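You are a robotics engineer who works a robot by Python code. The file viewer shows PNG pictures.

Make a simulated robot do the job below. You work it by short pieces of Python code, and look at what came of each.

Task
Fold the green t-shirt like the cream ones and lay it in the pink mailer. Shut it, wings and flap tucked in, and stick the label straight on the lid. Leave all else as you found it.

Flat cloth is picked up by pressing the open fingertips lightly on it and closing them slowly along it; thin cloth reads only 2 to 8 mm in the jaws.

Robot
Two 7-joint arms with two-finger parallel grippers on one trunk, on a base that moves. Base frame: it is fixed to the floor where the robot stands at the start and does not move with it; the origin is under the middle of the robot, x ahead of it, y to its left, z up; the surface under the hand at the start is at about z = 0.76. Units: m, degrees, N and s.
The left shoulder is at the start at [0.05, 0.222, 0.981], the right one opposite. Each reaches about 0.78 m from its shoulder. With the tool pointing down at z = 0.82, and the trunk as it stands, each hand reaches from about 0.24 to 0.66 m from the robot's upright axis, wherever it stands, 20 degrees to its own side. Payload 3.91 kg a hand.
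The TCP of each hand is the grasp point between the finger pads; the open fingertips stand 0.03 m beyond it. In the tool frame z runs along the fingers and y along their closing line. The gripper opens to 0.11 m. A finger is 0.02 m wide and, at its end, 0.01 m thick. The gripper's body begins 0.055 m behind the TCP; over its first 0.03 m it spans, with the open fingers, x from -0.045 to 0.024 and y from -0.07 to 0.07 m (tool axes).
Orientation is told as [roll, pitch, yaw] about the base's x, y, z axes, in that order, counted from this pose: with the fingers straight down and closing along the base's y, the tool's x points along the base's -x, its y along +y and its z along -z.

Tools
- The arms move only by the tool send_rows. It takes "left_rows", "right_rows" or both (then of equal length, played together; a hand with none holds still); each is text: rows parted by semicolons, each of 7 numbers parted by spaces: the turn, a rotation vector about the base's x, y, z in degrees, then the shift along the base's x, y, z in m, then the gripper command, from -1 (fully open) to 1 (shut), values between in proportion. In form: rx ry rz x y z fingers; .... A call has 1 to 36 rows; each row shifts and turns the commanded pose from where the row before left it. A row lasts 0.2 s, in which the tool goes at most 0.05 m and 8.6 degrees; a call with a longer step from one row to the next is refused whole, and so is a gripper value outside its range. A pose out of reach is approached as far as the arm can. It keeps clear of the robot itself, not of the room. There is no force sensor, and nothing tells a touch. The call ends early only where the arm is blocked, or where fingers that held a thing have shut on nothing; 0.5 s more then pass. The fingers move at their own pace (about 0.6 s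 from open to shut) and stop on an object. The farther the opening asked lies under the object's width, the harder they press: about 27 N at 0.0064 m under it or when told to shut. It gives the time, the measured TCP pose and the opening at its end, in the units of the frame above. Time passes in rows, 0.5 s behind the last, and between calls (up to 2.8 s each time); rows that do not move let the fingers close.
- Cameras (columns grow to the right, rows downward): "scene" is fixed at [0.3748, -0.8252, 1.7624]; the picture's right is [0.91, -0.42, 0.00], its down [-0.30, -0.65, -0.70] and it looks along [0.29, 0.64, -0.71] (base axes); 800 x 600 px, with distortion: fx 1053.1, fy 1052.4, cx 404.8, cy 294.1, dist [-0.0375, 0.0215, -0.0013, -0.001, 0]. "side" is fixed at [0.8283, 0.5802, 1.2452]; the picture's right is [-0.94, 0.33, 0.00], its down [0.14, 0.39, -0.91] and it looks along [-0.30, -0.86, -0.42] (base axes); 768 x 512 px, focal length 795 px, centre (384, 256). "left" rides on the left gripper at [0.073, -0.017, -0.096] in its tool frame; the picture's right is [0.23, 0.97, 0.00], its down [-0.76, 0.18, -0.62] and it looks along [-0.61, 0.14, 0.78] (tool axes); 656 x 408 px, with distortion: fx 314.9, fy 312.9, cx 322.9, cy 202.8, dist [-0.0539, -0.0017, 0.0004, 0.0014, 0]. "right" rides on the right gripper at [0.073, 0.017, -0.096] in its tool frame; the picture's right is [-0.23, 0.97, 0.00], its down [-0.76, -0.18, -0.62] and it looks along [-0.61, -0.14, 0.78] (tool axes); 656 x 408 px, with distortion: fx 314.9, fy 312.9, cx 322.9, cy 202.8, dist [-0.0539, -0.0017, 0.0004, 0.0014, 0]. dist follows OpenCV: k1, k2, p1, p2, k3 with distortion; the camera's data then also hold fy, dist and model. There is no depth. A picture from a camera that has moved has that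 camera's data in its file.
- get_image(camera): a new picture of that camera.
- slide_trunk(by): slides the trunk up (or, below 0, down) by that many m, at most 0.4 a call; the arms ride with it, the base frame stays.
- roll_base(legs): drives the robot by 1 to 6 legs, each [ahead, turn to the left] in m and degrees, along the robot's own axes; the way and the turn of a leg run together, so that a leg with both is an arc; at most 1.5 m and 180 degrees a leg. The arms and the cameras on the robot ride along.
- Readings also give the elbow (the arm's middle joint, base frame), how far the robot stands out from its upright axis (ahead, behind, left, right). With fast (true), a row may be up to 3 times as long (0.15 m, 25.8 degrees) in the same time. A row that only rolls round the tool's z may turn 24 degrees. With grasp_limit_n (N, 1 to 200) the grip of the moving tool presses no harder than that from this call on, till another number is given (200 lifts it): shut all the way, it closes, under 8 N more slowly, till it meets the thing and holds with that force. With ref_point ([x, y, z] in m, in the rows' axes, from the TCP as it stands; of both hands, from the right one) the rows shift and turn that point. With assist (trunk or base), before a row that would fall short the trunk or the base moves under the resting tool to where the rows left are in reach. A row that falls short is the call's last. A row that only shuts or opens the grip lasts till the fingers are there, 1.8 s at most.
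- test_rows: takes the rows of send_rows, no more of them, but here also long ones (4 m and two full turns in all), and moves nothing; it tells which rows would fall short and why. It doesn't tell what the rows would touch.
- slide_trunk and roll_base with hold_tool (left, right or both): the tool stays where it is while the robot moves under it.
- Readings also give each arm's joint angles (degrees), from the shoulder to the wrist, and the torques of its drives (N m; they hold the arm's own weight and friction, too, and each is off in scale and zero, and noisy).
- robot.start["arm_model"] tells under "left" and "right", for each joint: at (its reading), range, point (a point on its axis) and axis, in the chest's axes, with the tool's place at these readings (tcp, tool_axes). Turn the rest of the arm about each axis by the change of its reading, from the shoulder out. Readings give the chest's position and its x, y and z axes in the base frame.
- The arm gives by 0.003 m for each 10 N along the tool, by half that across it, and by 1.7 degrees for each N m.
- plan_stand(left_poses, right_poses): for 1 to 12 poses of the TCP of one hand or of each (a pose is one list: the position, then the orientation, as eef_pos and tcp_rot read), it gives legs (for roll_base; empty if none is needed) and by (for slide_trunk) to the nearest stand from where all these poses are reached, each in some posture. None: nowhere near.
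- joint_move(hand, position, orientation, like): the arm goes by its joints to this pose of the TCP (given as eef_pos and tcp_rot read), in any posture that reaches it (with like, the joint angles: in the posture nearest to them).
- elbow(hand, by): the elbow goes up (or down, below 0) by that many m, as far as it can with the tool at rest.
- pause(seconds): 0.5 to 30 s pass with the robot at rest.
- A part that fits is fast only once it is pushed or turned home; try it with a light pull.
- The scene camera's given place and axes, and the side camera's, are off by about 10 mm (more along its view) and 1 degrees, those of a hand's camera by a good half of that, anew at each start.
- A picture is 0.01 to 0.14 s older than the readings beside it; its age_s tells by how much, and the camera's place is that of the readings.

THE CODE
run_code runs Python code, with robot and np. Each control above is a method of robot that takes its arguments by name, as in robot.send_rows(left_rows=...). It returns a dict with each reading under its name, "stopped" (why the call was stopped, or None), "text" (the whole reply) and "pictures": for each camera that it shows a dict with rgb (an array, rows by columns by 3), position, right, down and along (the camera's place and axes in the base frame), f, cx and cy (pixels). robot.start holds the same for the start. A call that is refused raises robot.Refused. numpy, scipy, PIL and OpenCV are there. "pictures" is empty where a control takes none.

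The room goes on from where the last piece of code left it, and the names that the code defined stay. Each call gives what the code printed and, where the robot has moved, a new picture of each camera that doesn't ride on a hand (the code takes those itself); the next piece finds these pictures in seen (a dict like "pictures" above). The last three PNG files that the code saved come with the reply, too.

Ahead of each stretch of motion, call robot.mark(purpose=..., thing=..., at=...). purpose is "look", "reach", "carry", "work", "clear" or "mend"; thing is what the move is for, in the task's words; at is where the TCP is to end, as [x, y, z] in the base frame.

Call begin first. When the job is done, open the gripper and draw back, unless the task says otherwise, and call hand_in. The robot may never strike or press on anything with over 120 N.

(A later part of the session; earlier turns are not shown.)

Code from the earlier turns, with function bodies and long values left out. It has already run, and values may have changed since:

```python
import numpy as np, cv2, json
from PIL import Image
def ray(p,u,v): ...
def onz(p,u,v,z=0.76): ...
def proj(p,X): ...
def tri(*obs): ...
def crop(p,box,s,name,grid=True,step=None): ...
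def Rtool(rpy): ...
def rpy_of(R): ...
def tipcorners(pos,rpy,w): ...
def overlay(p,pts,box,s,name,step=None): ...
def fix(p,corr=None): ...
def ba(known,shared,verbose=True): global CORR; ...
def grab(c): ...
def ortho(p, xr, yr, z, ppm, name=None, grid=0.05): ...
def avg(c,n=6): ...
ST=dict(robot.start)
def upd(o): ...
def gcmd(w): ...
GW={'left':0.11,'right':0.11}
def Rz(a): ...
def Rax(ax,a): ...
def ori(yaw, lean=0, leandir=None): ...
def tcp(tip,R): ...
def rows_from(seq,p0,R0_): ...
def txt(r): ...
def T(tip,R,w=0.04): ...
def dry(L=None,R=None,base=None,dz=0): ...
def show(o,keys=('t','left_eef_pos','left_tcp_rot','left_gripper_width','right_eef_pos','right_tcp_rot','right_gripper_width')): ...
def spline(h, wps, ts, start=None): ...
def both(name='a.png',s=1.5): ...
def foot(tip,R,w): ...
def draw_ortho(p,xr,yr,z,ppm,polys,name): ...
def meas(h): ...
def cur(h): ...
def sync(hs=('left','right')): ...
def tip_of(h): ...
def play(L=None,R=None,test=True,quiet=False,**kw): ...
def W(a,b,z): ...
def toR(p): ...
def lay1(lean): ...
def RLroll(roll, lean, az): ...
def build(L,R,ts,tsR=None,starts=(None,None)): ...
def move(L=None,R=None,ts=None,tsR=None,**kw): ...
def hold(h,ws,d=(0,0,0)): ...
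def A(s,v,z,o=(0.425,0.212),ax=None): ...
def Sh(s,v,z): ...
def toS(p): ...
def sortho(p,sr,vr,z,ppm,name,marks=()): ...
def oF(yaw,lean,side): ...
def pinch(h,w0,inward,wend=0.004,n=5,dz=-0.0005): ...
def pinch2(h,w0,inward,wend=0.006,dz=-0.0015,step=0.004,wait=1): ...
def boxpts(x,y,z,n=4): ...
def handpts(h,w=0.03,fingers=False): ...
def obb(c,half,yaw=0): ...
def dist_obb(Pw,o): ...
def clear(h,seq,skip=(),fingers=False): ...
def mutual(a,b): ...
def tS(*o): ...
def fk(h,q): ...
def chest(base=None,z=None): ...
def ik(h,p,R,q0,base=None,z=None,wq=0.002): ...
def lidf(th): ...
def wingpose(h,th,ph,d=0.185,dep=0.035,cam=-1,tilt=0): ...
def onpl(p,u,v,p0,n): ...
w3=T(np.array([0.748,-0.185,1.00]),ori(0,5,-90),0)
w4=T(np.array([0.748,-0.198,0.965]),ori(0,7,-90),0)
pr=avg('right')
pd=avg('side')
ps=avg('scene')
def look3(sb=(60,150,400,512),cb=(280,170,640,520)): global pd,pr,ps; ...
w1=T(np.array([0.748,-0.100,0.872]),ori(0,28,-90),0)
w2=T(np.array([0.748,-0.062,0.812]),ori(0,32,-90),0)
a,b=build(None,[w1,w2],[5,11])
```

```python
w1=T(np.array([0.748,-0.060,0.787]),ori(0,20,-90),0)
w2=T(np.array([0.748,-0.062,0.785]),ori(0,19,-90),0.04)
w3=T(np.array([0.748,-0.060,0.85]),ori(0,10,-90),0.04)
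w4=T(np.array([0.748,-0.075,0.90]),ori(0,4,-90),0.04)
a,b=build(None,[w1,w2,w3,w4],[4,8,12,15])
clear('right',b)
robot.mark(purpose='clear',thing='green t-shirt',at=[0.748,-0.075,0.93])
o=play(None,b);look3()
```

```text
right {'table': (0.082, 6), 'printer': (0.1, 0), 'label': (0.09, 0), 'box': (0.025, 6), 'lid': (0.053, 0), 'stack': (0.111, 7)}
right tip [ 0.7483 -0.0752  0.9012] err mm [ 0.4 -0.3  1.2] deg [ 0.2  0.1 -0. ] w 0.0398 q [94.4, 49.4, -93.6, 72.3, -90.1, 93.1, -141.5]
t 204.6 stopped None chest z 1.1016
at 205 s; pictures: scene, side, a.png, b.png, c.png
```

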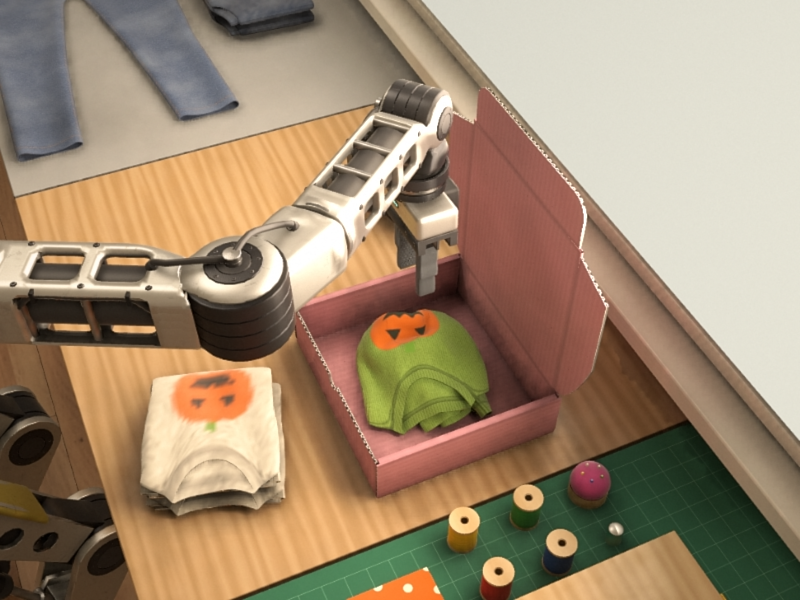

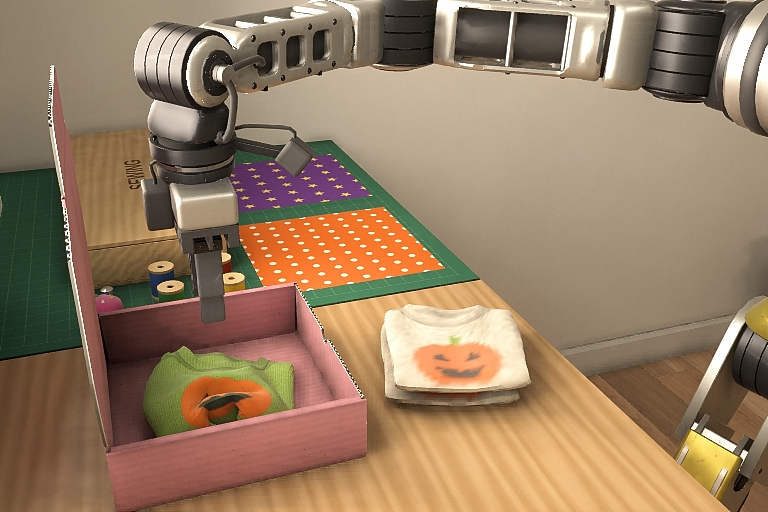

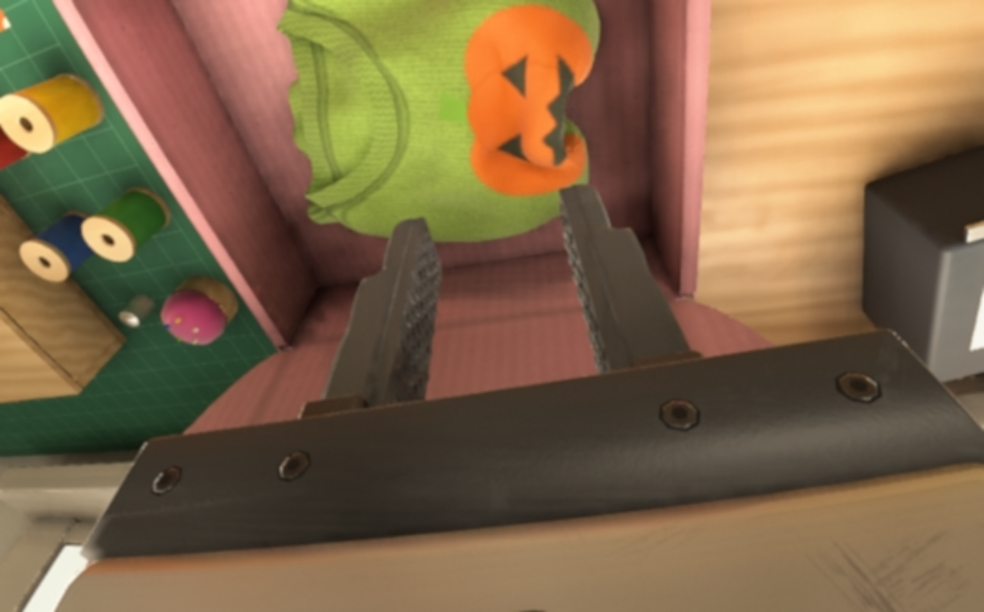

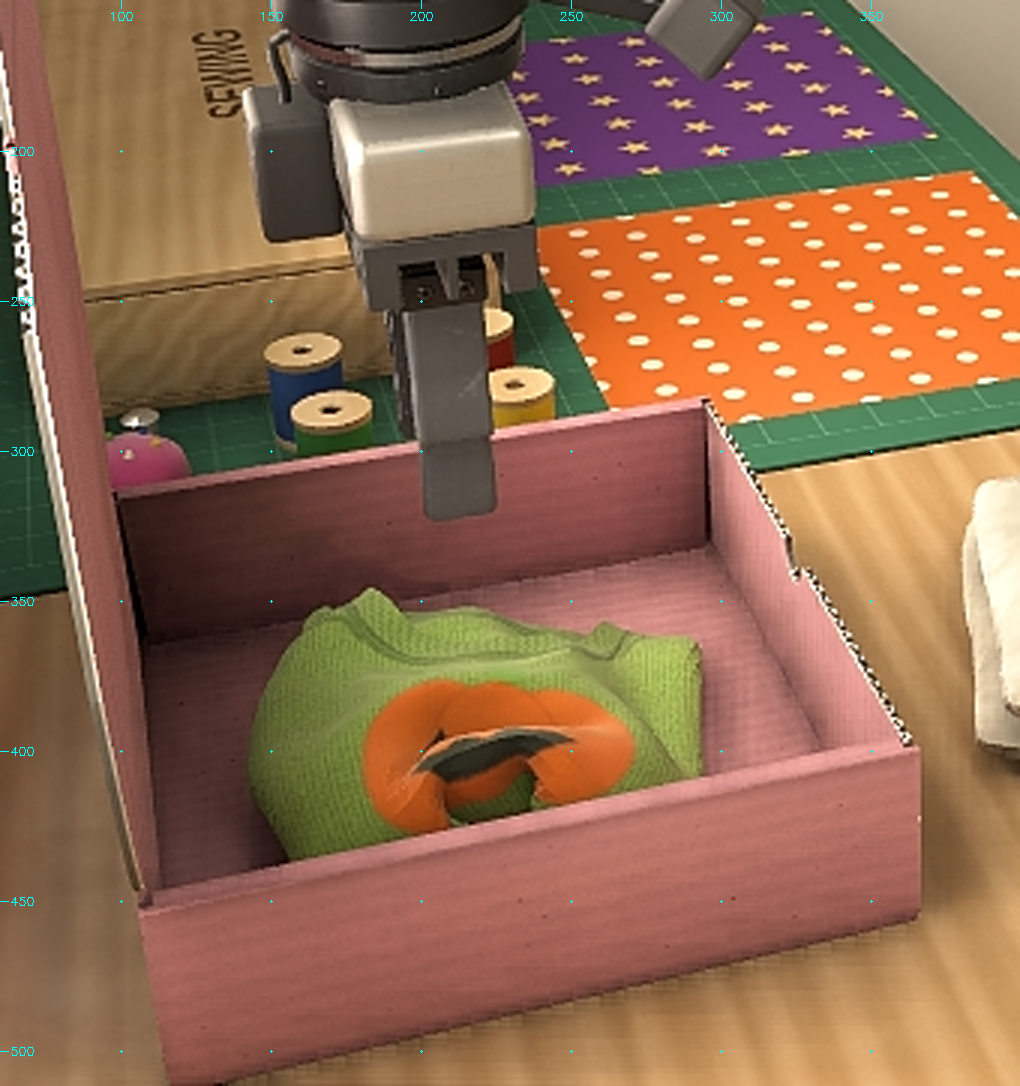

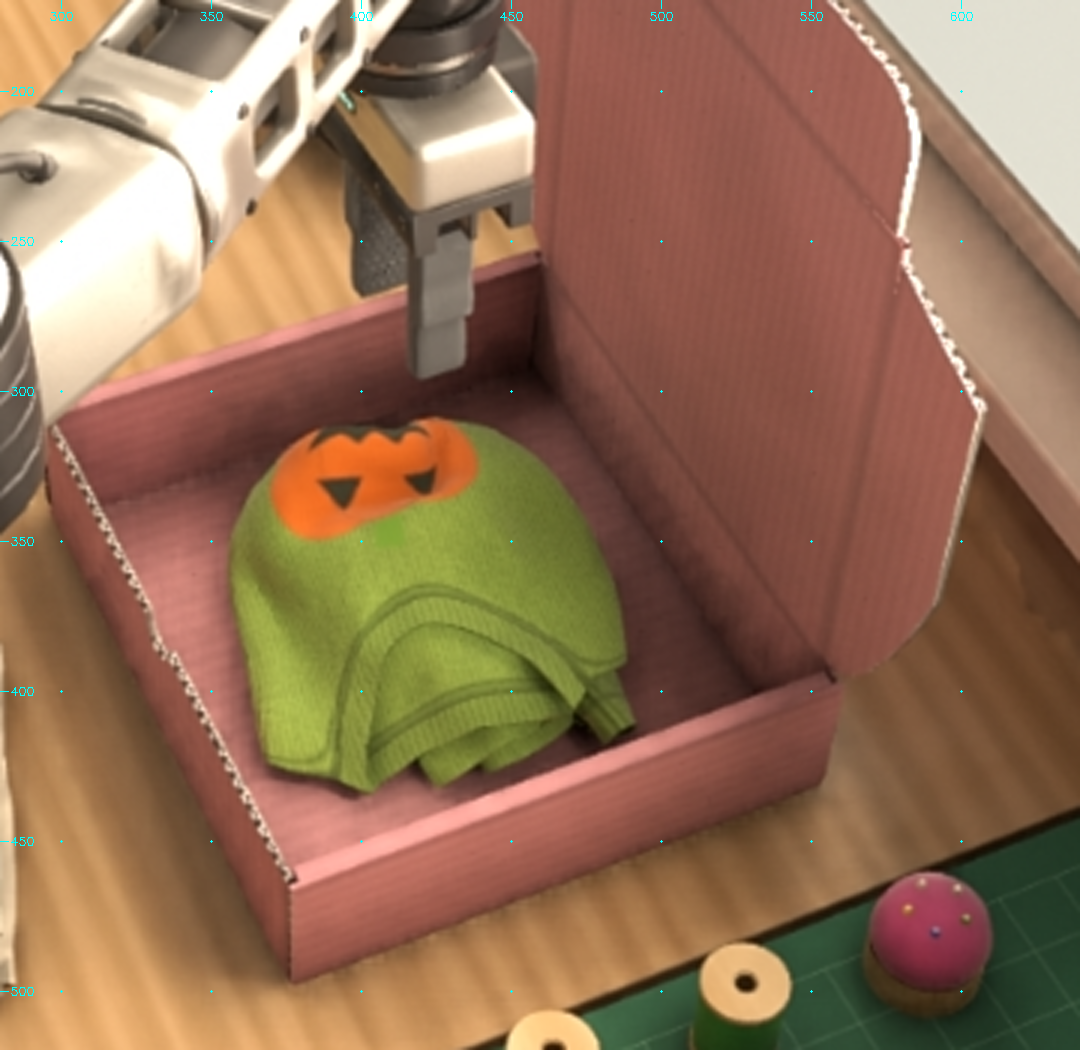

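```python
print(ST['t'],tip_of('right'),GW)
pr=avg('right',4);pd=avg('side',4);ps=avg('scene',4);Ra31,Sa31,Da31=pr,ps,pd
f=lambda x,y:(280+x/3-.33,170+y/3-.33); g=lambda x,y:(x/1.5,y/1.5); d=lambda x,y:(60+x/3-.33,150+y/3-.33)
print('eyeL tip',tri((ps,*f(345,508)),(pr,*g(502,73))))
print('eyeR tip',tri((ps,*f(425,495)),(pr,*g(500,147))))
print('stem',tri((ps,*f(388,533)),(pr,*g(452,108))))
print('collar seam',tri((ps,*f(432,590)),(pr,*g(406,120))))
print('neck far',tri((ps,*f(580,706)),(pr,*g(305,200)),(pd,*d(372,588))))
print('neck near',tri((ps,*f(362,793)),(pd,*d(607,622))))
print('corner near',tri((ps,*f(268,762)),(pd,*d(698,640))))
print('corner far',tri((ps,*f(626,660)),(pd,*d(312,614))))
for n,uv in(('hem far',f(634,724)),('hem far2',f(612,742)),('hem near',f(442,783)),('hem mid',f(490,770))): print(n,onz(ps,*uv,0.768),onz(ps,*uv,0.78))
a=ortho(ps,(0.61,0.87),(-0.26,0.02),0.785,2500,'b.png');a=ortho(pr,(0.61,0.87),(-0.26,0.02),0.79,2500,'c.png')
crop(ps,(345,295,505,445),6,'a.png')
```

```text
204.6 [ 0.7483 -0.0752  0.9012] {'left': np.float64(0.05), 'right': np.float64(0.04)}
eyeL tip (array([ 0.7261, -0.0724,  0.8006]), [0.0001, 0.0001])
eyeR tip (array([ 0.7584, -0.08  ,  0.802 ]), [0.0007, 0.0007])
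stem (array([ 0.734 , -0.0969,  0.8081]), [0.0006, 0.0006])
collar seam (array([ 0.7395, -0.1228,  0.7977]), [0.0012, 0.0012])
neck far (array([ 0.7691, -0.1943,  0.7931]), [0.0008, 0.001, 0.0018])
neck near (array([ 0.6848, -0.1811,  0.7678]), [0.0004, 0.0004])
corner near (array([ 0.6568, -0.1544,  0.7699]), [0.0002, 0.0002])
corner far (array([ 0.7929, -0.1821,  0.794 ]), [0.003, 0.003])
hem far [ 0.7955 -0.1944  0.768 ] [ 0.7904 -0.202   0.78  ]
hem far2 [ 0.7836 -0.1987  0.768 ] [ 0.7786 -0.2062  0.78  ]
hem near [ 0.7145 -0.1894  0.768 ] [ 0.7104 -0.197   0.78  ]
hem mid [ 0.7341 -0.1914  0.768 ] [ 0.7298 -0.199   0.78  ]
at 205 s; pictures: b.png, c.png, a.png
```

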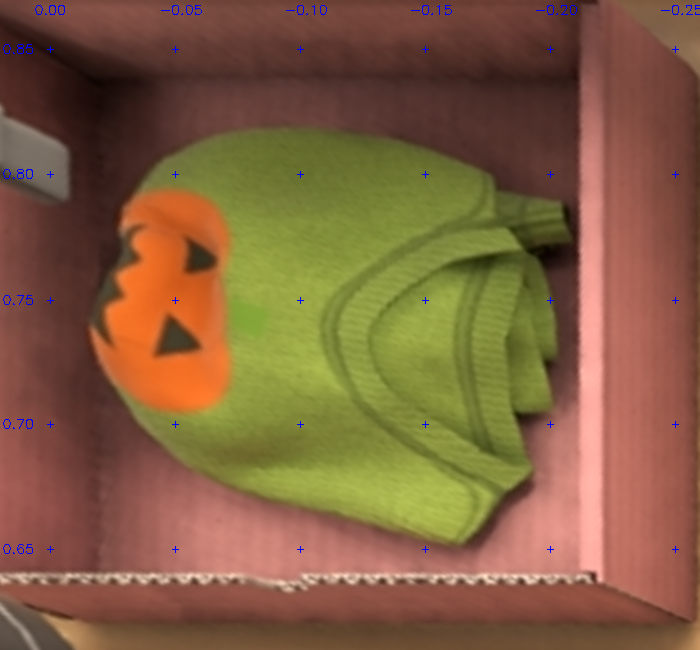

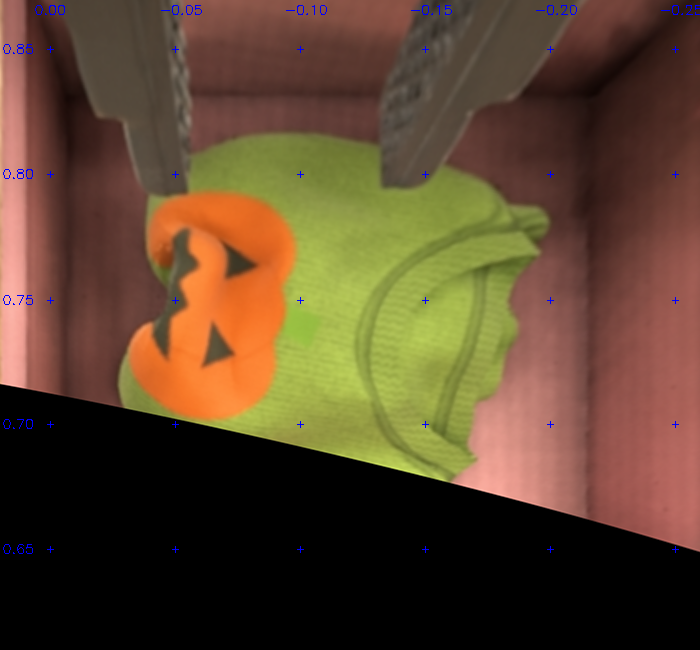

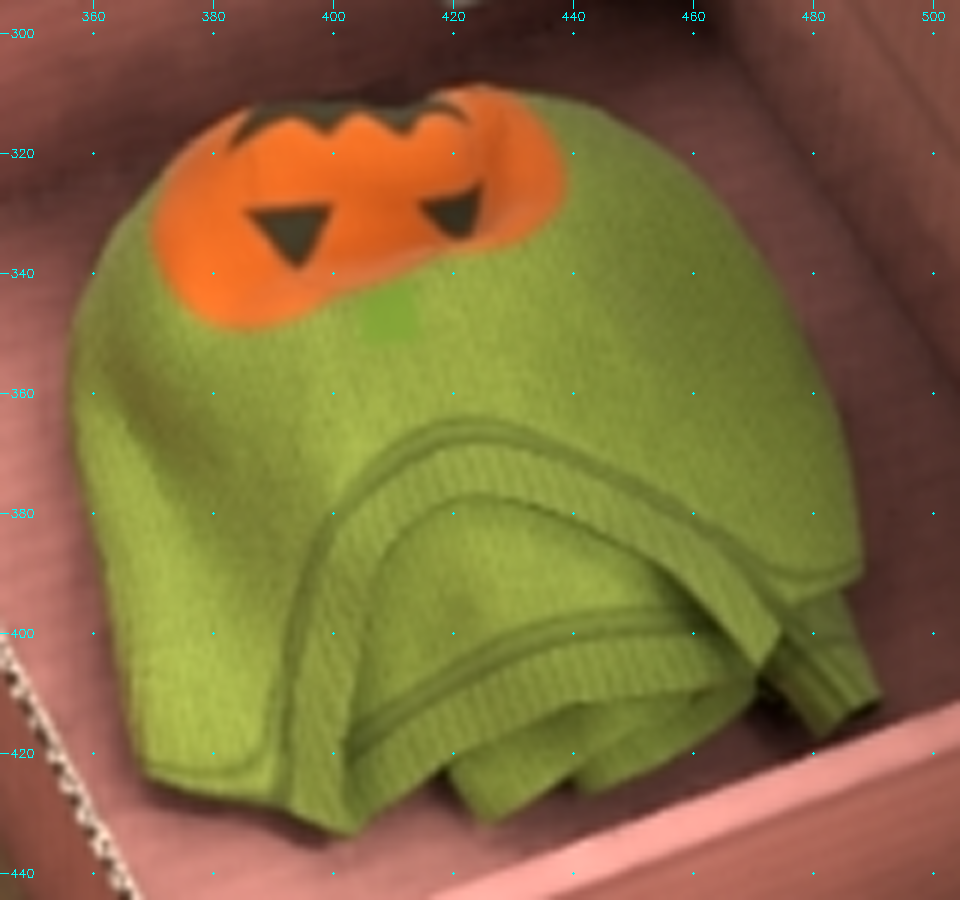

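```python
print({k:v for k,v in ST.items() if 'out' in k or 'stand' in k or 'chest' in k})
def two(h,v,lx):
    # closing along x, camera toward +y; v = outward lean, lx = fingertips toward +x
    s=1 if h=='right' else -1
    return Rax([0,-1,0],lx)@Rax([1,0,0],s*v)@ori(-90)
print(two('right',20,12)[:,2],two('left',15,12)[:,2])
P={'left':[((0.66,-0.072,0.97),15,0),((0.72,-0.072,0.88),15,5),((0.79,-0.072,0.785),15,12)],
   'right':[((0.66,-0.162,0.97),20,0),((0.72,-0.162,0.88),20,5),((0.79,-0.162,0.785),20,12)]}
for base,z in[((0.185,0.11,-12),1.10),((0.185,0.11,-12),1.03),((0.20,0.10,-20),1.10),((0.20,0.10,-20),1.03),((0.21,0.09,-25),1.08)]:
    print(base,z)
    for h in P:
        q=ST[h+'_joint angles']
        for tip,v,lx in P[h]:
            R=two(h,v,lx);q,e,J=ik(h,tcp(np.array(tip),R),R,q,base,z);print('  ',h,tip,q.round(),round(e,1))
```

```text
{'stands out': [0.58, 0.29, 0.57, 0.5], 'chest position': [0.1445, 0.1242, 1.1016], 'chest axes': [[0.9625, 0.2715, 0.0001], [-0.2715, 0.9625, 0.0001], [-0.0001, -0.0001, 1.0]], "left joints allow a turn about the tool's z of": [140.0, -200.0], "right joints allow a turn about the tool's z of": [310.0, -30.0]}
[ 0.1954  0.342  -0.9192] [ 0.2008 -0.2588 -0.9448]
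(0.185, 0.11, -12) 1.1
   left (0.66, -0.072, 0.97) [ 87.   1. -67.  67.  81. -95. -14.] 0.0
   left (0.72, -0.072, 0.88) [ 80.  -0. -73.  56.  74. -83. -26.] 0.0
   left (0.79, -0.072, 0.785) [ 75. -12. -76.  23.  71. -64. -46.] 0.0
   right (0.66, -0.162, 0.97) [ 99.  38. -89.  74. -67.  89. -65.] 0.0
   right (0.72, -0.162, 0.88) [ 89.  30. -91.  60. -72.  78. -76.] 0.0
   right (0.79, -0.162, 0.785) [ 79.  11. -89.  21. -71.  69. -99.] 0.0
(0.185, 0.11, -12) 1.03
   left (0.66, -0.072, 0.97) [  95.   -1.  -65.   60.   86. -100.  -16.] 0.0
   left (0.72, -0.072, 0.88) [ 88.  -1. -71.  54.  78. -89. -25.] 0.0
   left (0.79, -0.072, 0.785) [ 82.  -8. -76.  33.  73. -72. -40.] 0.0
   right (0.66, -0.162, 0.97) [106.  35. -88.  68. -63.  97. -65.] 0.0
   right (0.72, -0.162, 0.88) [ 96.  30. -90.  58. -69.  85. -74.] 0.0
   right (0.79, -0.162, 0.785) [ 86.  16. -90.  32. -71.  73. -91.] 0.0
(0.2, 0.1, -20) 1.1
   left (0.66, -0.072, 0.97) [ 84.  15. -65.  84.  82. -97.  -5.] 0.0
   left (0.72, -0.072, 0.88) [ 77.  16. -71.  76.  73. -86. -15.] 0.0
   left (0.79, -0.072, 0.785) [ 71.  12. -76.  57.  65. -69. -27.] 0.0
   right (0.66, -0.162, 0.97) [ 98.  26. -88.  68. -67.  90. -67.] 0.0
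   right (0.72, -0.162, 0.88) [ 89.  18. -91.  53. -72.  79. -78.] 0.0
   right (0.79, -0.162, 0.785) [  79.   -5.  -90.    8.  -70.   69. -105.] 5.6
(0.2, 0.1, -20) 1.03
   left (0.66, -0.072, 0.97) [  92.   13.  -63.   78.   88. -103.   -5.] 0.0
   left (0.72, -0.072, 0.88) [ 85.  15. -69.  74.  78. -92. -14.] 0.0
   left (0.79, -0.072, 0.785) [ 78.  13. -75.  62.  69. -76. -25.] 0.0
   right (0.66, -0.162, 0.97) [105.  24. -87.  62. -63.  97. -67.] 0.0
   right (0.72, -0.162, 0.88) [ 96.  17. -89.  51. -69.  85. -76.] 0.0
   right (0.79, -0.162, 0.785) [  86.   -5.  -91.    8.  -68.   77. -102.] 0.6
(0.21, 0.09, -25) 1.08
   left (0.66, -0.072, 0.97) [  84.   24.  -63.   92.   85. -100.    1.] 0.0
   left (0.72, -0.072, 0.88) [ 77.  26. -69.  87.  74. -89.  -9.] 0.0
   left (0.79, -0.072, 0.785) [ 71.  24. -74.  72.  65. -73. -20.] 0.0
   right (0.66, -0.162, 0.97) [ 99.  18. -87.  64. -66.  92. -67.] 0.0
   right (0.72, -0.162, 0.88) [ 91.  10. -90.  48. -71.  81. -79.] 0.0
   right (0.79, -0.162, 0.785) [  81.  -11.  -92.    8.  -69.   69. -103.] 8.1
at 205 s; pictures: none, as the robot has not moved
```

```python
print(ST['t'],ST['robot x, y, heading'])
print(robot.plan_stand(left_poses=[list(tcp(np.array((0.81,-0.072,0.785)),two('left',15,12)))+list(rpy_of(two('left',15,12)))],right_poses=[list(tcp(np.array((0.81,-0.162,0.785)),two('right',20,12)))+list(rpy_of(two('right',20,12)))])['text'])
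robot.mark(purpose='mend',thing='green t-shirt',at=[float(x) for x in cur('right')[0]])
o=upd(robot.roll_base(legs=[[0,-30],[0.06,0]],hold_tool='right'));sync()
print(o['text'][:1500]);print(tip_of('right'),tip_of('left'))
look3()
```

```text
204.6 [0.1447, 0.1235, 15.8]
legs: None
by: None
t: 208.3
left_eef_pos: [0.5611, 0.4535, 1.0005]
left_tcp_rot: [-0.2, 0.0, -70.1]
left_gripper_width: 0.0498
left_joint angles: [76.6, 71.5, -56.9, 107.6, 92.3, -110.7, -30.4]
left_joint torques: [8.21, 2.65, 6.0, 0.09, 0.11, 0.16, 0.07]
left_elbow: [0.342, 0.61, 1.088]
right_eef_pos: [0.7496, -0.0711, 0.9303]
right_tcp_rot: [-3.9, -0.1, -0.1]
right_gripper_width: 0.0398
right_joint angles: [93.0, 7.4, -94.8, 32.7, -88.3, 91.4, -159.1]
right_joint torques: [17.88, -0.07, 3.45, -0.73, -0.05, 0.2, -0.04]
right_elbow: [0.473, -0.142, 1.117]
trunk travel left (down, up): [-0.345, 0.137]
robot x, y, heading: [0.1428, 0.126, -4.3]
stands out: [0.66, 0.29, 0.57, 0.3]
chest position: [0.1446, 0.1243, 1.103]
chest axes: [[0.9972, -0.075, 0.0], [0.075, 0.9972, -0.0001], [0.0, 0.0001, 1.0]]
cut short: leg 1
[ 0.7496 -0.0731  0.9004] [0.561  0.4535 0.9705]
at 208 s; pictures: scene, side, a.png, b.png, c.png
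```

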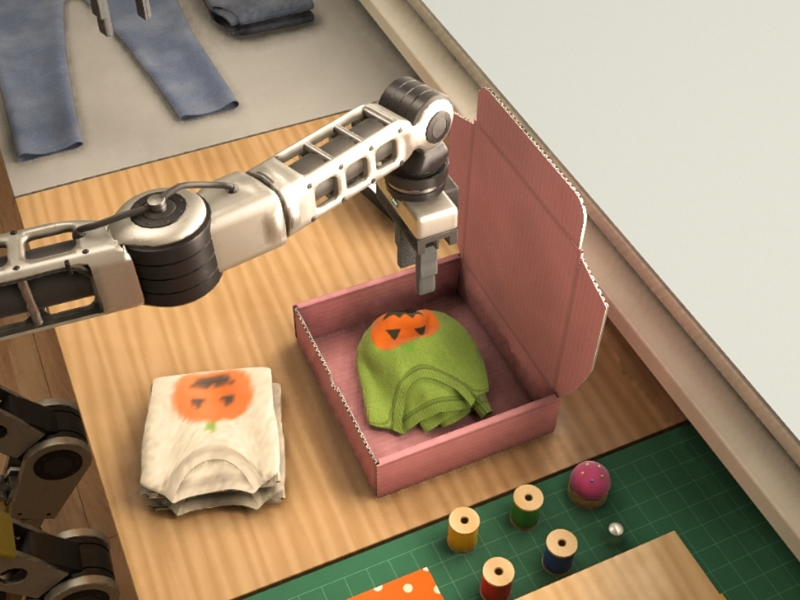

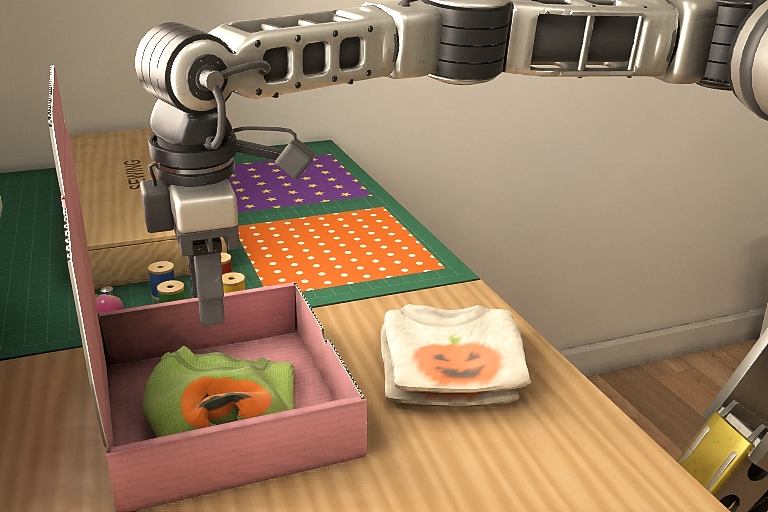

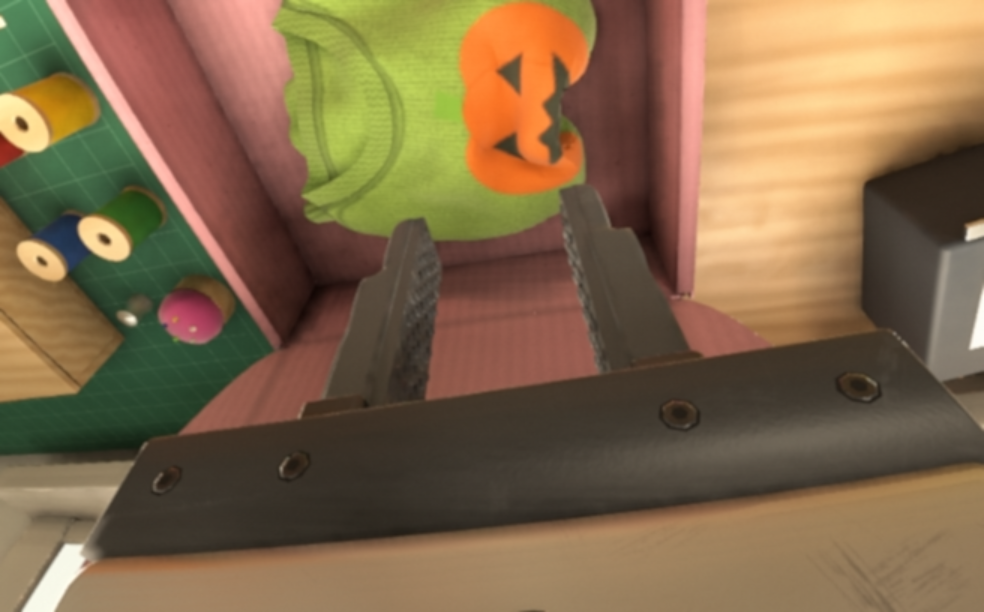

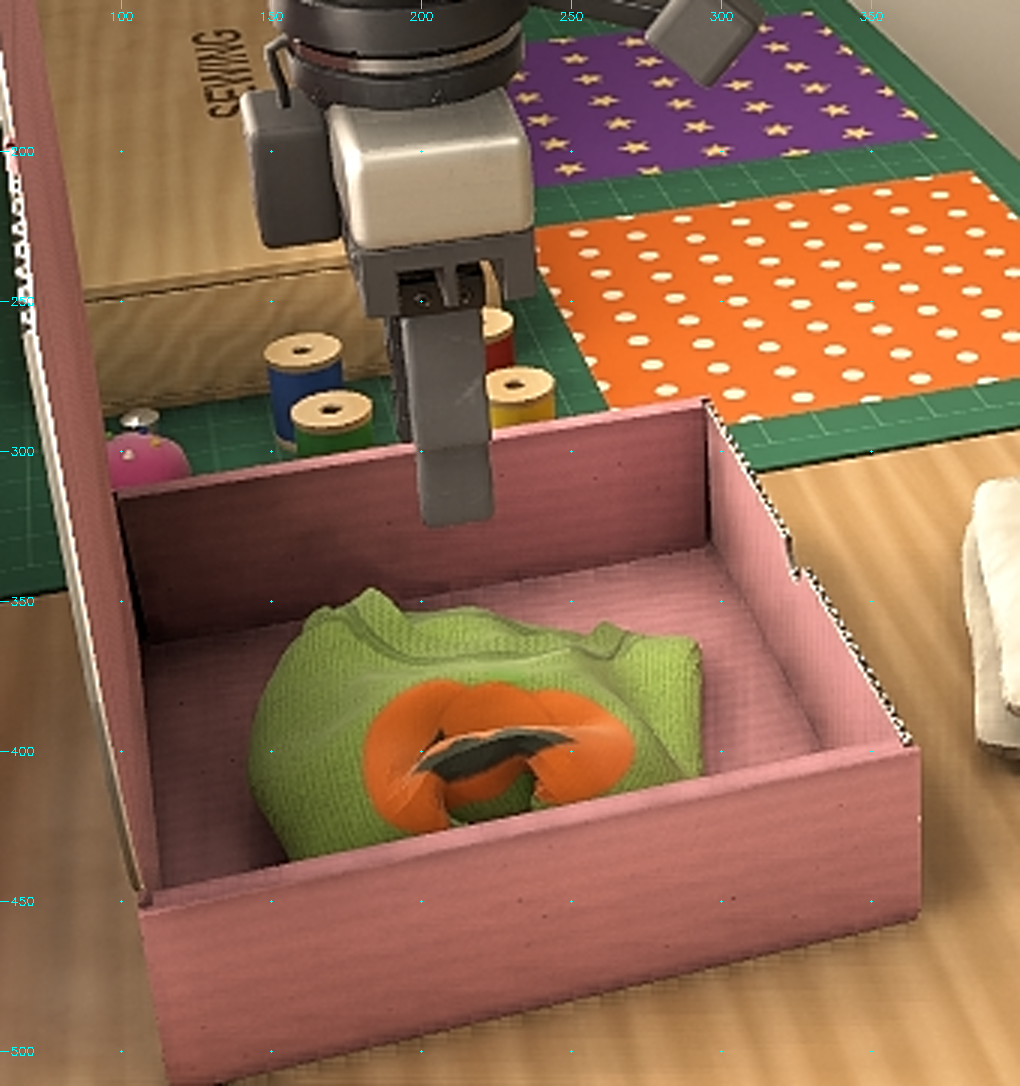

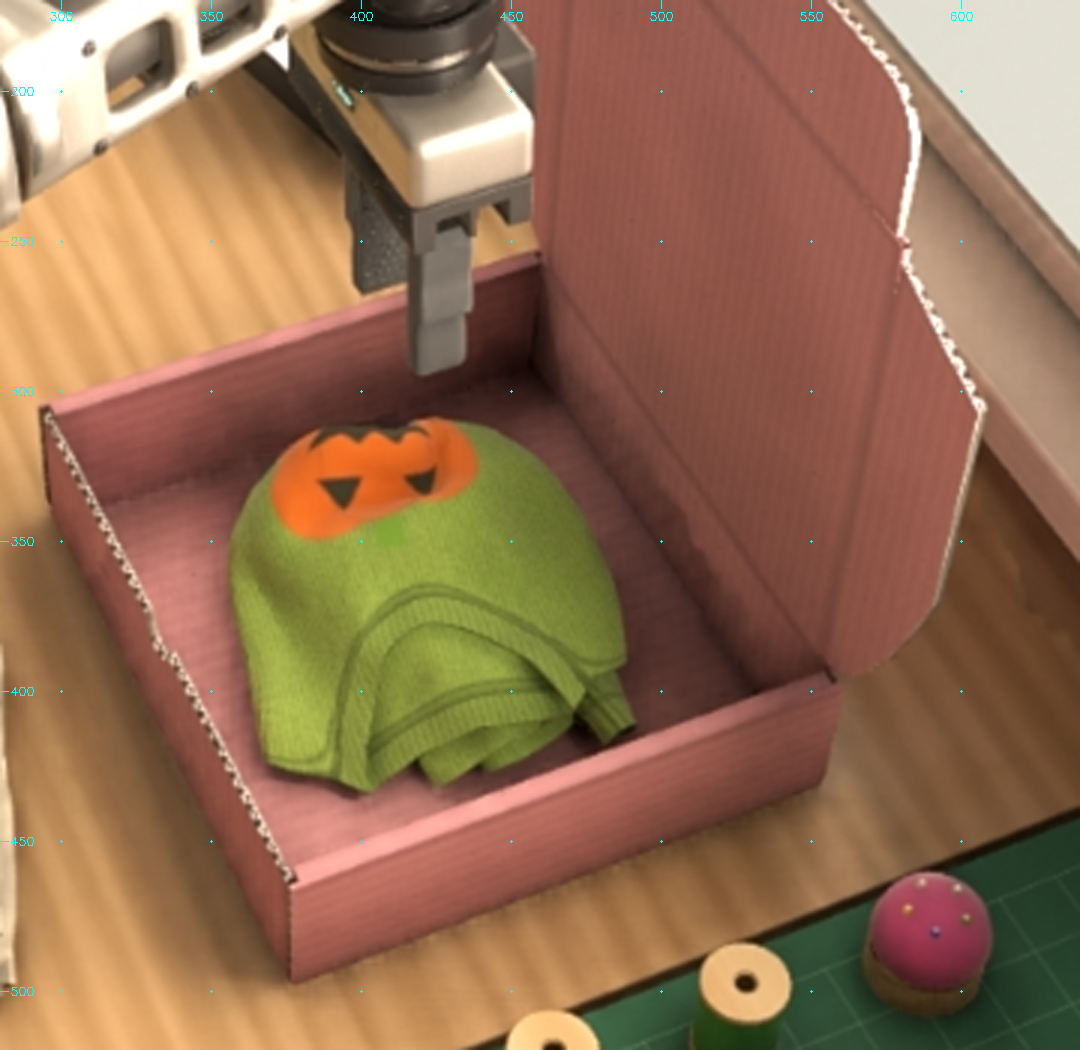

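```python
b0=ST['robot x, y, heading']
def arc(b,d,t):
    a=np.radians(b[2]);tt=np.radians(t);c=d*(np.sinc(tt/2/np.pi))
    return (b[0]+c*np.cos(a+tt/2),b[1]+c*np.sin(a+tt/2),b[2]+t)
Rp=Rax([0,-1,0],8)@ori(0,5,-90)
for d_,t_,z in[(0.065,-9,1.10),(0.07,-9,1.06),(0.075,-11,1.06),(0.075,-7,1.06)]:
    base=arc(b0,d_,t_);print(np.round(base,3),z)
    q,e,J=ik('right',tcp(np.array((0.783,-0.055,0.768)),Rp),Rp,ST['right_joint angles'],base,z);print('  pinch',q.round(),round(e,1))
    for h in P:
        q=ST[h+'_joint angles']
        for tip,v,lx in P[h][::2]:
            R=two(h,v,lx);q,e,J=ik(h,tcp(np.array(tip),R),R,q,base,z);print('  ',h,tip,q.round(),round(e,1))
for h,tip,v in(('left',(0.80,-0.072,0.785),15),('right',(0.80,-0.162,0.785),20)):
    R=two(h,v,12);print(robot.plan_stand(**{h+'_poses':[[float(x) for x in list(tcp(np.array(tip),R))+list(rpy_of(R))]]})['text'])
```

```text
[  0.207   0.116 -13.3  ] 1.1
  pinch [  81.   -2. -100.   39.  -97.   72. -149.] 0.0
   left (0.66, -0.072, 0.97) [ 86.   3. -67.  73.  81. -96.  -9.] 0.0
   left (0.79, -0.072, 0.785) [ 74.  -4. -78.  41.  68. -67. -34.] 0.0
   right (0.66, -0.162, 0.97) [102.  41. -94.  79. -64.  87. -65.] 0.0
   right (0.79, -0.162, 0.785) [ 80.  18. -95.  37. -68.  65. -93.] 0.0
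[  0.212   0.115 -13.3  ] 1.06
  pinch [  85.    2.  -98.   47.  -96.   76. -146.] 0.0
   left (0.66, -0.072, 0.97) [ 90.   2. -65.  72.  85. -99.  -8.] 0.0
   left (0.79, -0.072, 0.785) [ 77.  -1. -78.  47.  69. -71. -30.] 0.0
   right (0.66, -0.162, 0.97) [106.  40. -94.  77. -61.  91. -64.] 0.0
   right (0.79, -0.162, 0.785) [ 85.  22. -96.  45. -68.  67. -88.] 0.0
[  0.217   0.113 -15.3  ] 1.06
  pinch [  85.   -2.  -99.   45.  -96.   76. -147.] 0.0
   left (0.66, -0.072, 0.97) [ 90.   5. -65.  76.  85. -99.  -5.] 0.0
   left (0.79, -0.072, 0.785) [ 76.   3. -78.  54.  68. -72. -27.] 0.0
   right (0.66, -0.162, 0.97) [106.  37. -94.  77. -61.  90. -64.] 0.0
   right (0.79, -0.162, 0.785) [ 85.  19. -96.  43. -68.  67. -88.] 0.0
[  0.217   0.116 -11.3  ] 1.06
  pinch [  86.    7.  -98.   54.  -97.   77. -142.] 0.0
   left (0.66, -0.072, 0.97) [ 91.  -1. -66.  70.  85. -98.  -9.] 0.0
   left (0.79, -0.072, 0.785) [ 77.  -5. -79.  45.  70. -71. -31.] 0.0
   right (0.66, -0.162, 0.97) [107.  44. -94.  82. -61.  90. -62.] 0.0
   right (0.79, -0.162, 0.785) [ 85.  27. -97.  52. -69.  65. -85.] 0.0
legs: [[0.0, -60.0]]
by: 0.0
legs: [[0.0, -90.0], [0.075, 0.0], [0.0, 150.0]]
by: 0.0
at 208 s; pictures: scene, side
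```

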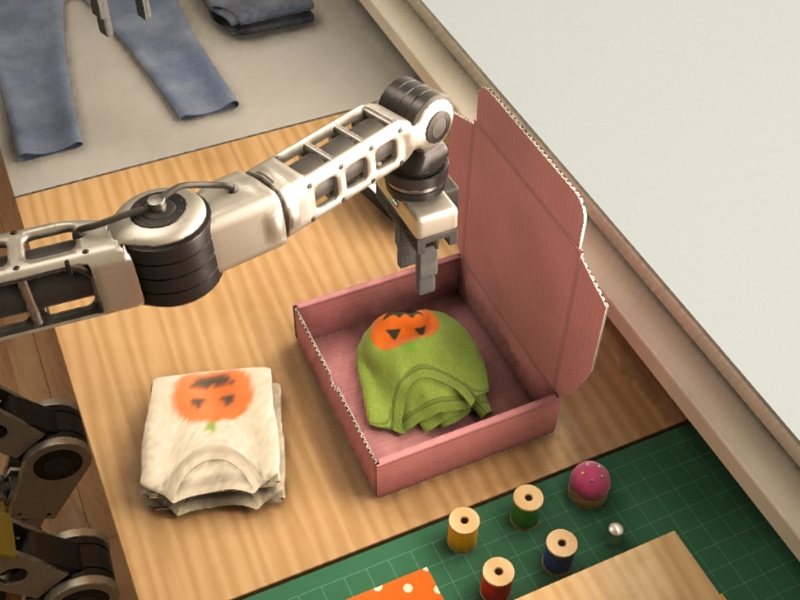

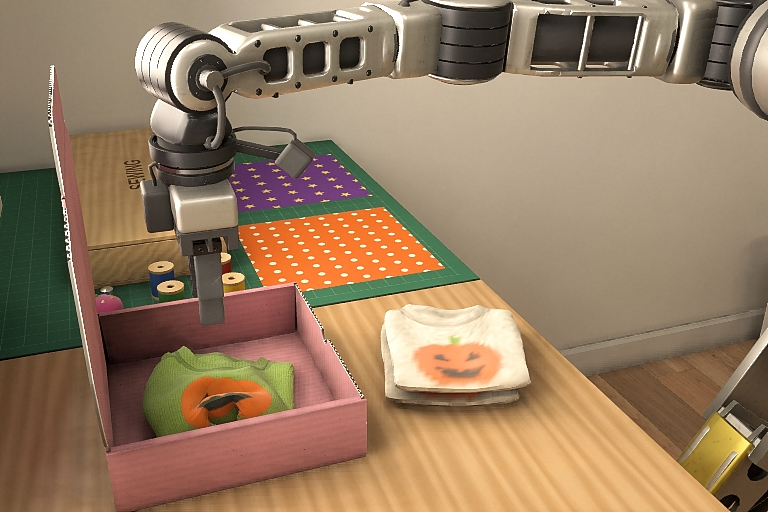

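```python
pd=avg('side',3);ps=avg('scene',3);pl=avg('left',3)
crop(pd,(600,280,768,512),4,'a.png');crop(ps,(0,360,170,600),4,'b.png');Image.fromarray(cv2.resize(pl['rgb'],None,fx=1.5,fy=1.5)).save('c.png')
for n,uv in(('knee hub low',(66,577)),('knee hub up',(57,465))):
    o_,r_=ray(ps,*uv);Pp=np.array([o_+r_*(z-o_[2])/r_[2] for z in(0.3,0.35,0.4,0.45,0.5,0.55,0.6)]);print(n);print(np.c_[Pp,proj(pd,Pp),proj(pl,Pp)].round(3))
for uv in((680,460),(710,410),(748,328)):
    o_,r_=ray(pd,*uv);print(uv,[np.round(o_+r_*(y-o_[1])/r_[1],3) for y in(0.05,0.0,-0.05)])
```

```text
knee hub low
[[  0.256   0.084   0.3   665.144 718.344 140.841  73.106]
 [  0.26    0.053   0.35  652.777 671.41  129.937  91.269]
 [  0.264   0.022   0.4   640.508 624.845 118.507 110.581]
 [  0.268  -0.009   0.45  628.334 578.646 106.54  131.115]
 [  0.272  -0.04    0.5   616.256 532.809  94.029 152.943]
 [  0.276  -0.071   0.55  604.272 487.328  80.98  176.132]
 [  0.28   -0.102   0.6   592.38  442.2    67.411 200.744]]
knee hub up
[[  0.287   0.292   0.3   771.684 908.85  179.227  -1.197]
 [  0.29    0.253   0.35  751.682 842.843 166.114  19.535]
 [  0.293   0.215   0.4   732.175 778.473 152.319  41.735]
 [  0.296   0.177   0.45  713.147 715.678 137.828  65.492]
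 [  0.299   0.139   0.5   694.578 654.402 122.632  90.894]
 [  0.302   0.101   0.55  676.454 594.591 106.739 118.021]
 [  0.305   0.063   0.6   658.757 536.193  90.174 146.945]]
(680, 460) [array([0.284, 0.05 , 0.689]), array([0.232, 0.   , 0.636]), array([ 0.181, -0.05 ,  0.584])]
(710, 410) [array([0.256, 0.05 , 0.748]), array([0.203, 0.   , 0.701]), array([ 0.149, -0.05 ,  0.654])]
(748, 328) [array([0.23 , 0.05 , 0.842]), array([0.173, 0.   , 0.804]), array([ 0.117, -0.05 ,  0.766])]
at 208 s; pictures: a.png, b.png, c.png
```

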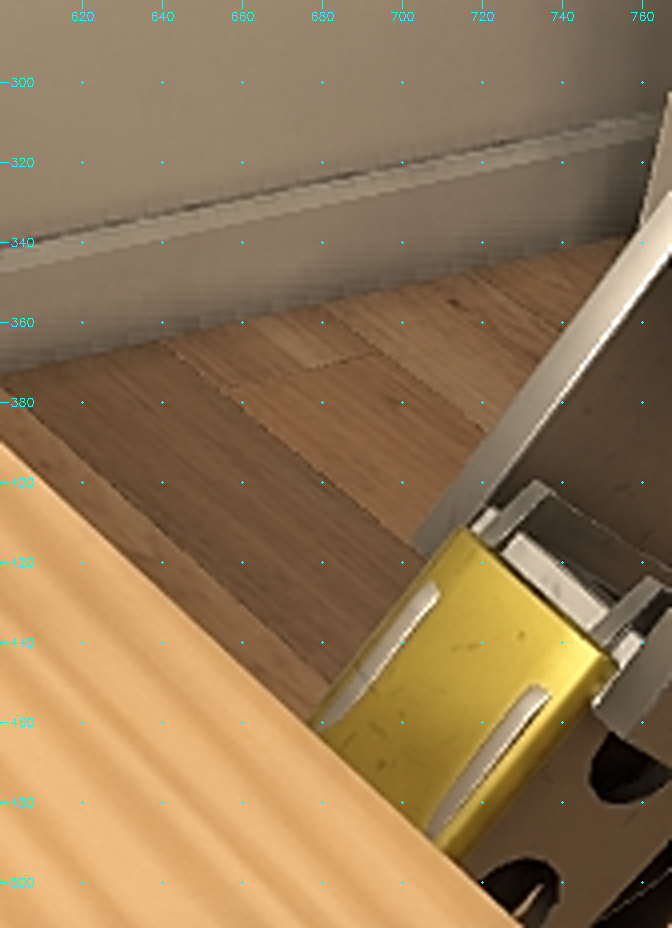

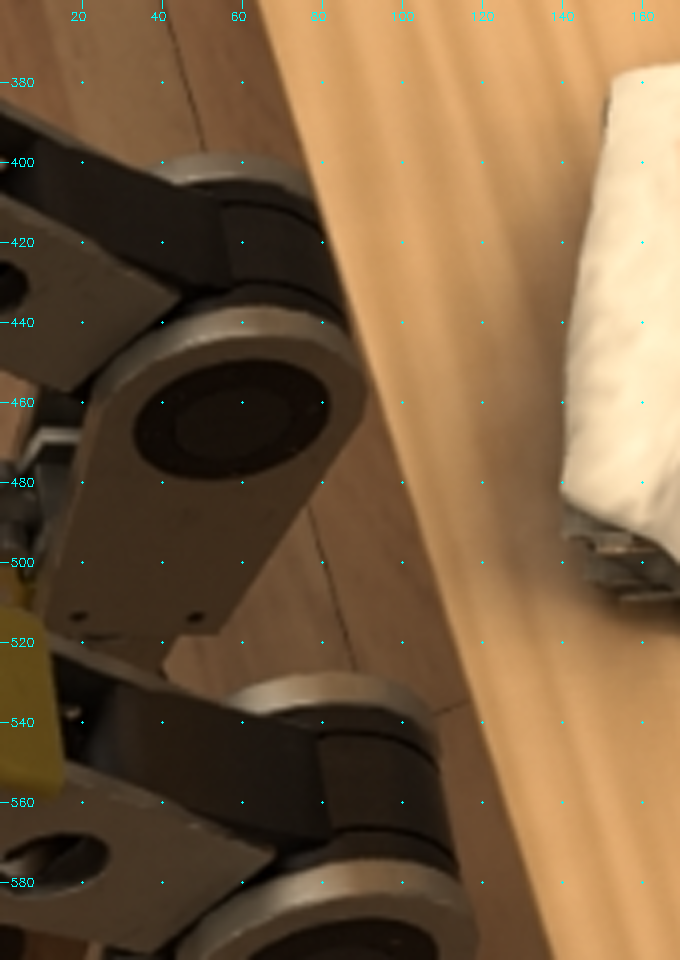

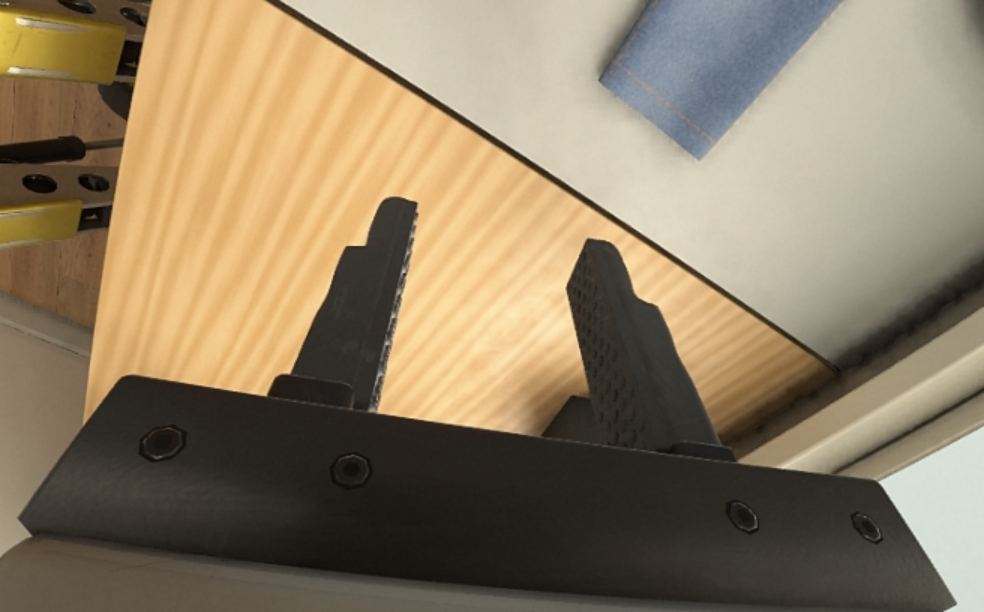

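```python
o=upd(robot.roll_base(legs=[[0.072,-9]],hold_tool='right'));sync()
print(o['text'][:1500]);print(tip_of('right'),tip_of('left'))
pr=avg('right',4);pd=avg('side',3);ps=avg('scene',3);pl=avg('left',3)
ortho(pr,(0.66,0.87),(-0.24,0.03),0.795,3200,'a.png',grid=0.02);crop(pd,(120,330,320,450),5,'b.png');Image.fromarray(cv2.resize(pl['rgb'],None,fx=1.5,fy=1.5)).save('c.png')
```

```text
t: 210.7
left_eef_pos: [0.6796, 0.372, 1.0003]
left_tcp_rot: [-0.3, 0.0, -79.4]
left_gripper_width: 0.0498
left_joint angles: [76.4, 71.3, -56.6, 107.5, 92.2, -110.9, -30.6]
left_joint torques: [8.49, 2.14, 5.89, -0.45, 0.01, -0.02, 0.09]
left_elbow: [0.488, 0.561, 1.087]
right_eef_pos: [0.7492, -0.0718, 0.9304]
right_tcp_rot: [-4.0, -0.1, -0.4]
right_gripper_width: 0.0398
right_joint angles: [93.9, 7.2, -94.1, 54.2, -88.2, 91.5, -146.2]
right_joint torques: [17.13, -0.42, 5.16, -1.19, -0.09, 0.17, -0.06]
right_elbow: [0.498, -0.201, 1.122]
trunk travel left (down, up): [-0.345, 0.137]
robot x, y, heading: [0.2137, 0.1134, -13.2]
stands out: [0.61, 0.29, 0.57, 0.3]
chest position: [0.2158, 0.1133, 1.103]
chest axes: [[0.9727, -0.2322, 0.0], [0.2322, 0.9727, -0.0001], [0.0, 0.0001, 1.0]]
[ 0.7492 -0.0739  0.9005] [0.6794 0.372  0.9703]
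at 211 s; pictures: scene, side, a.png, b.png, c.png
```

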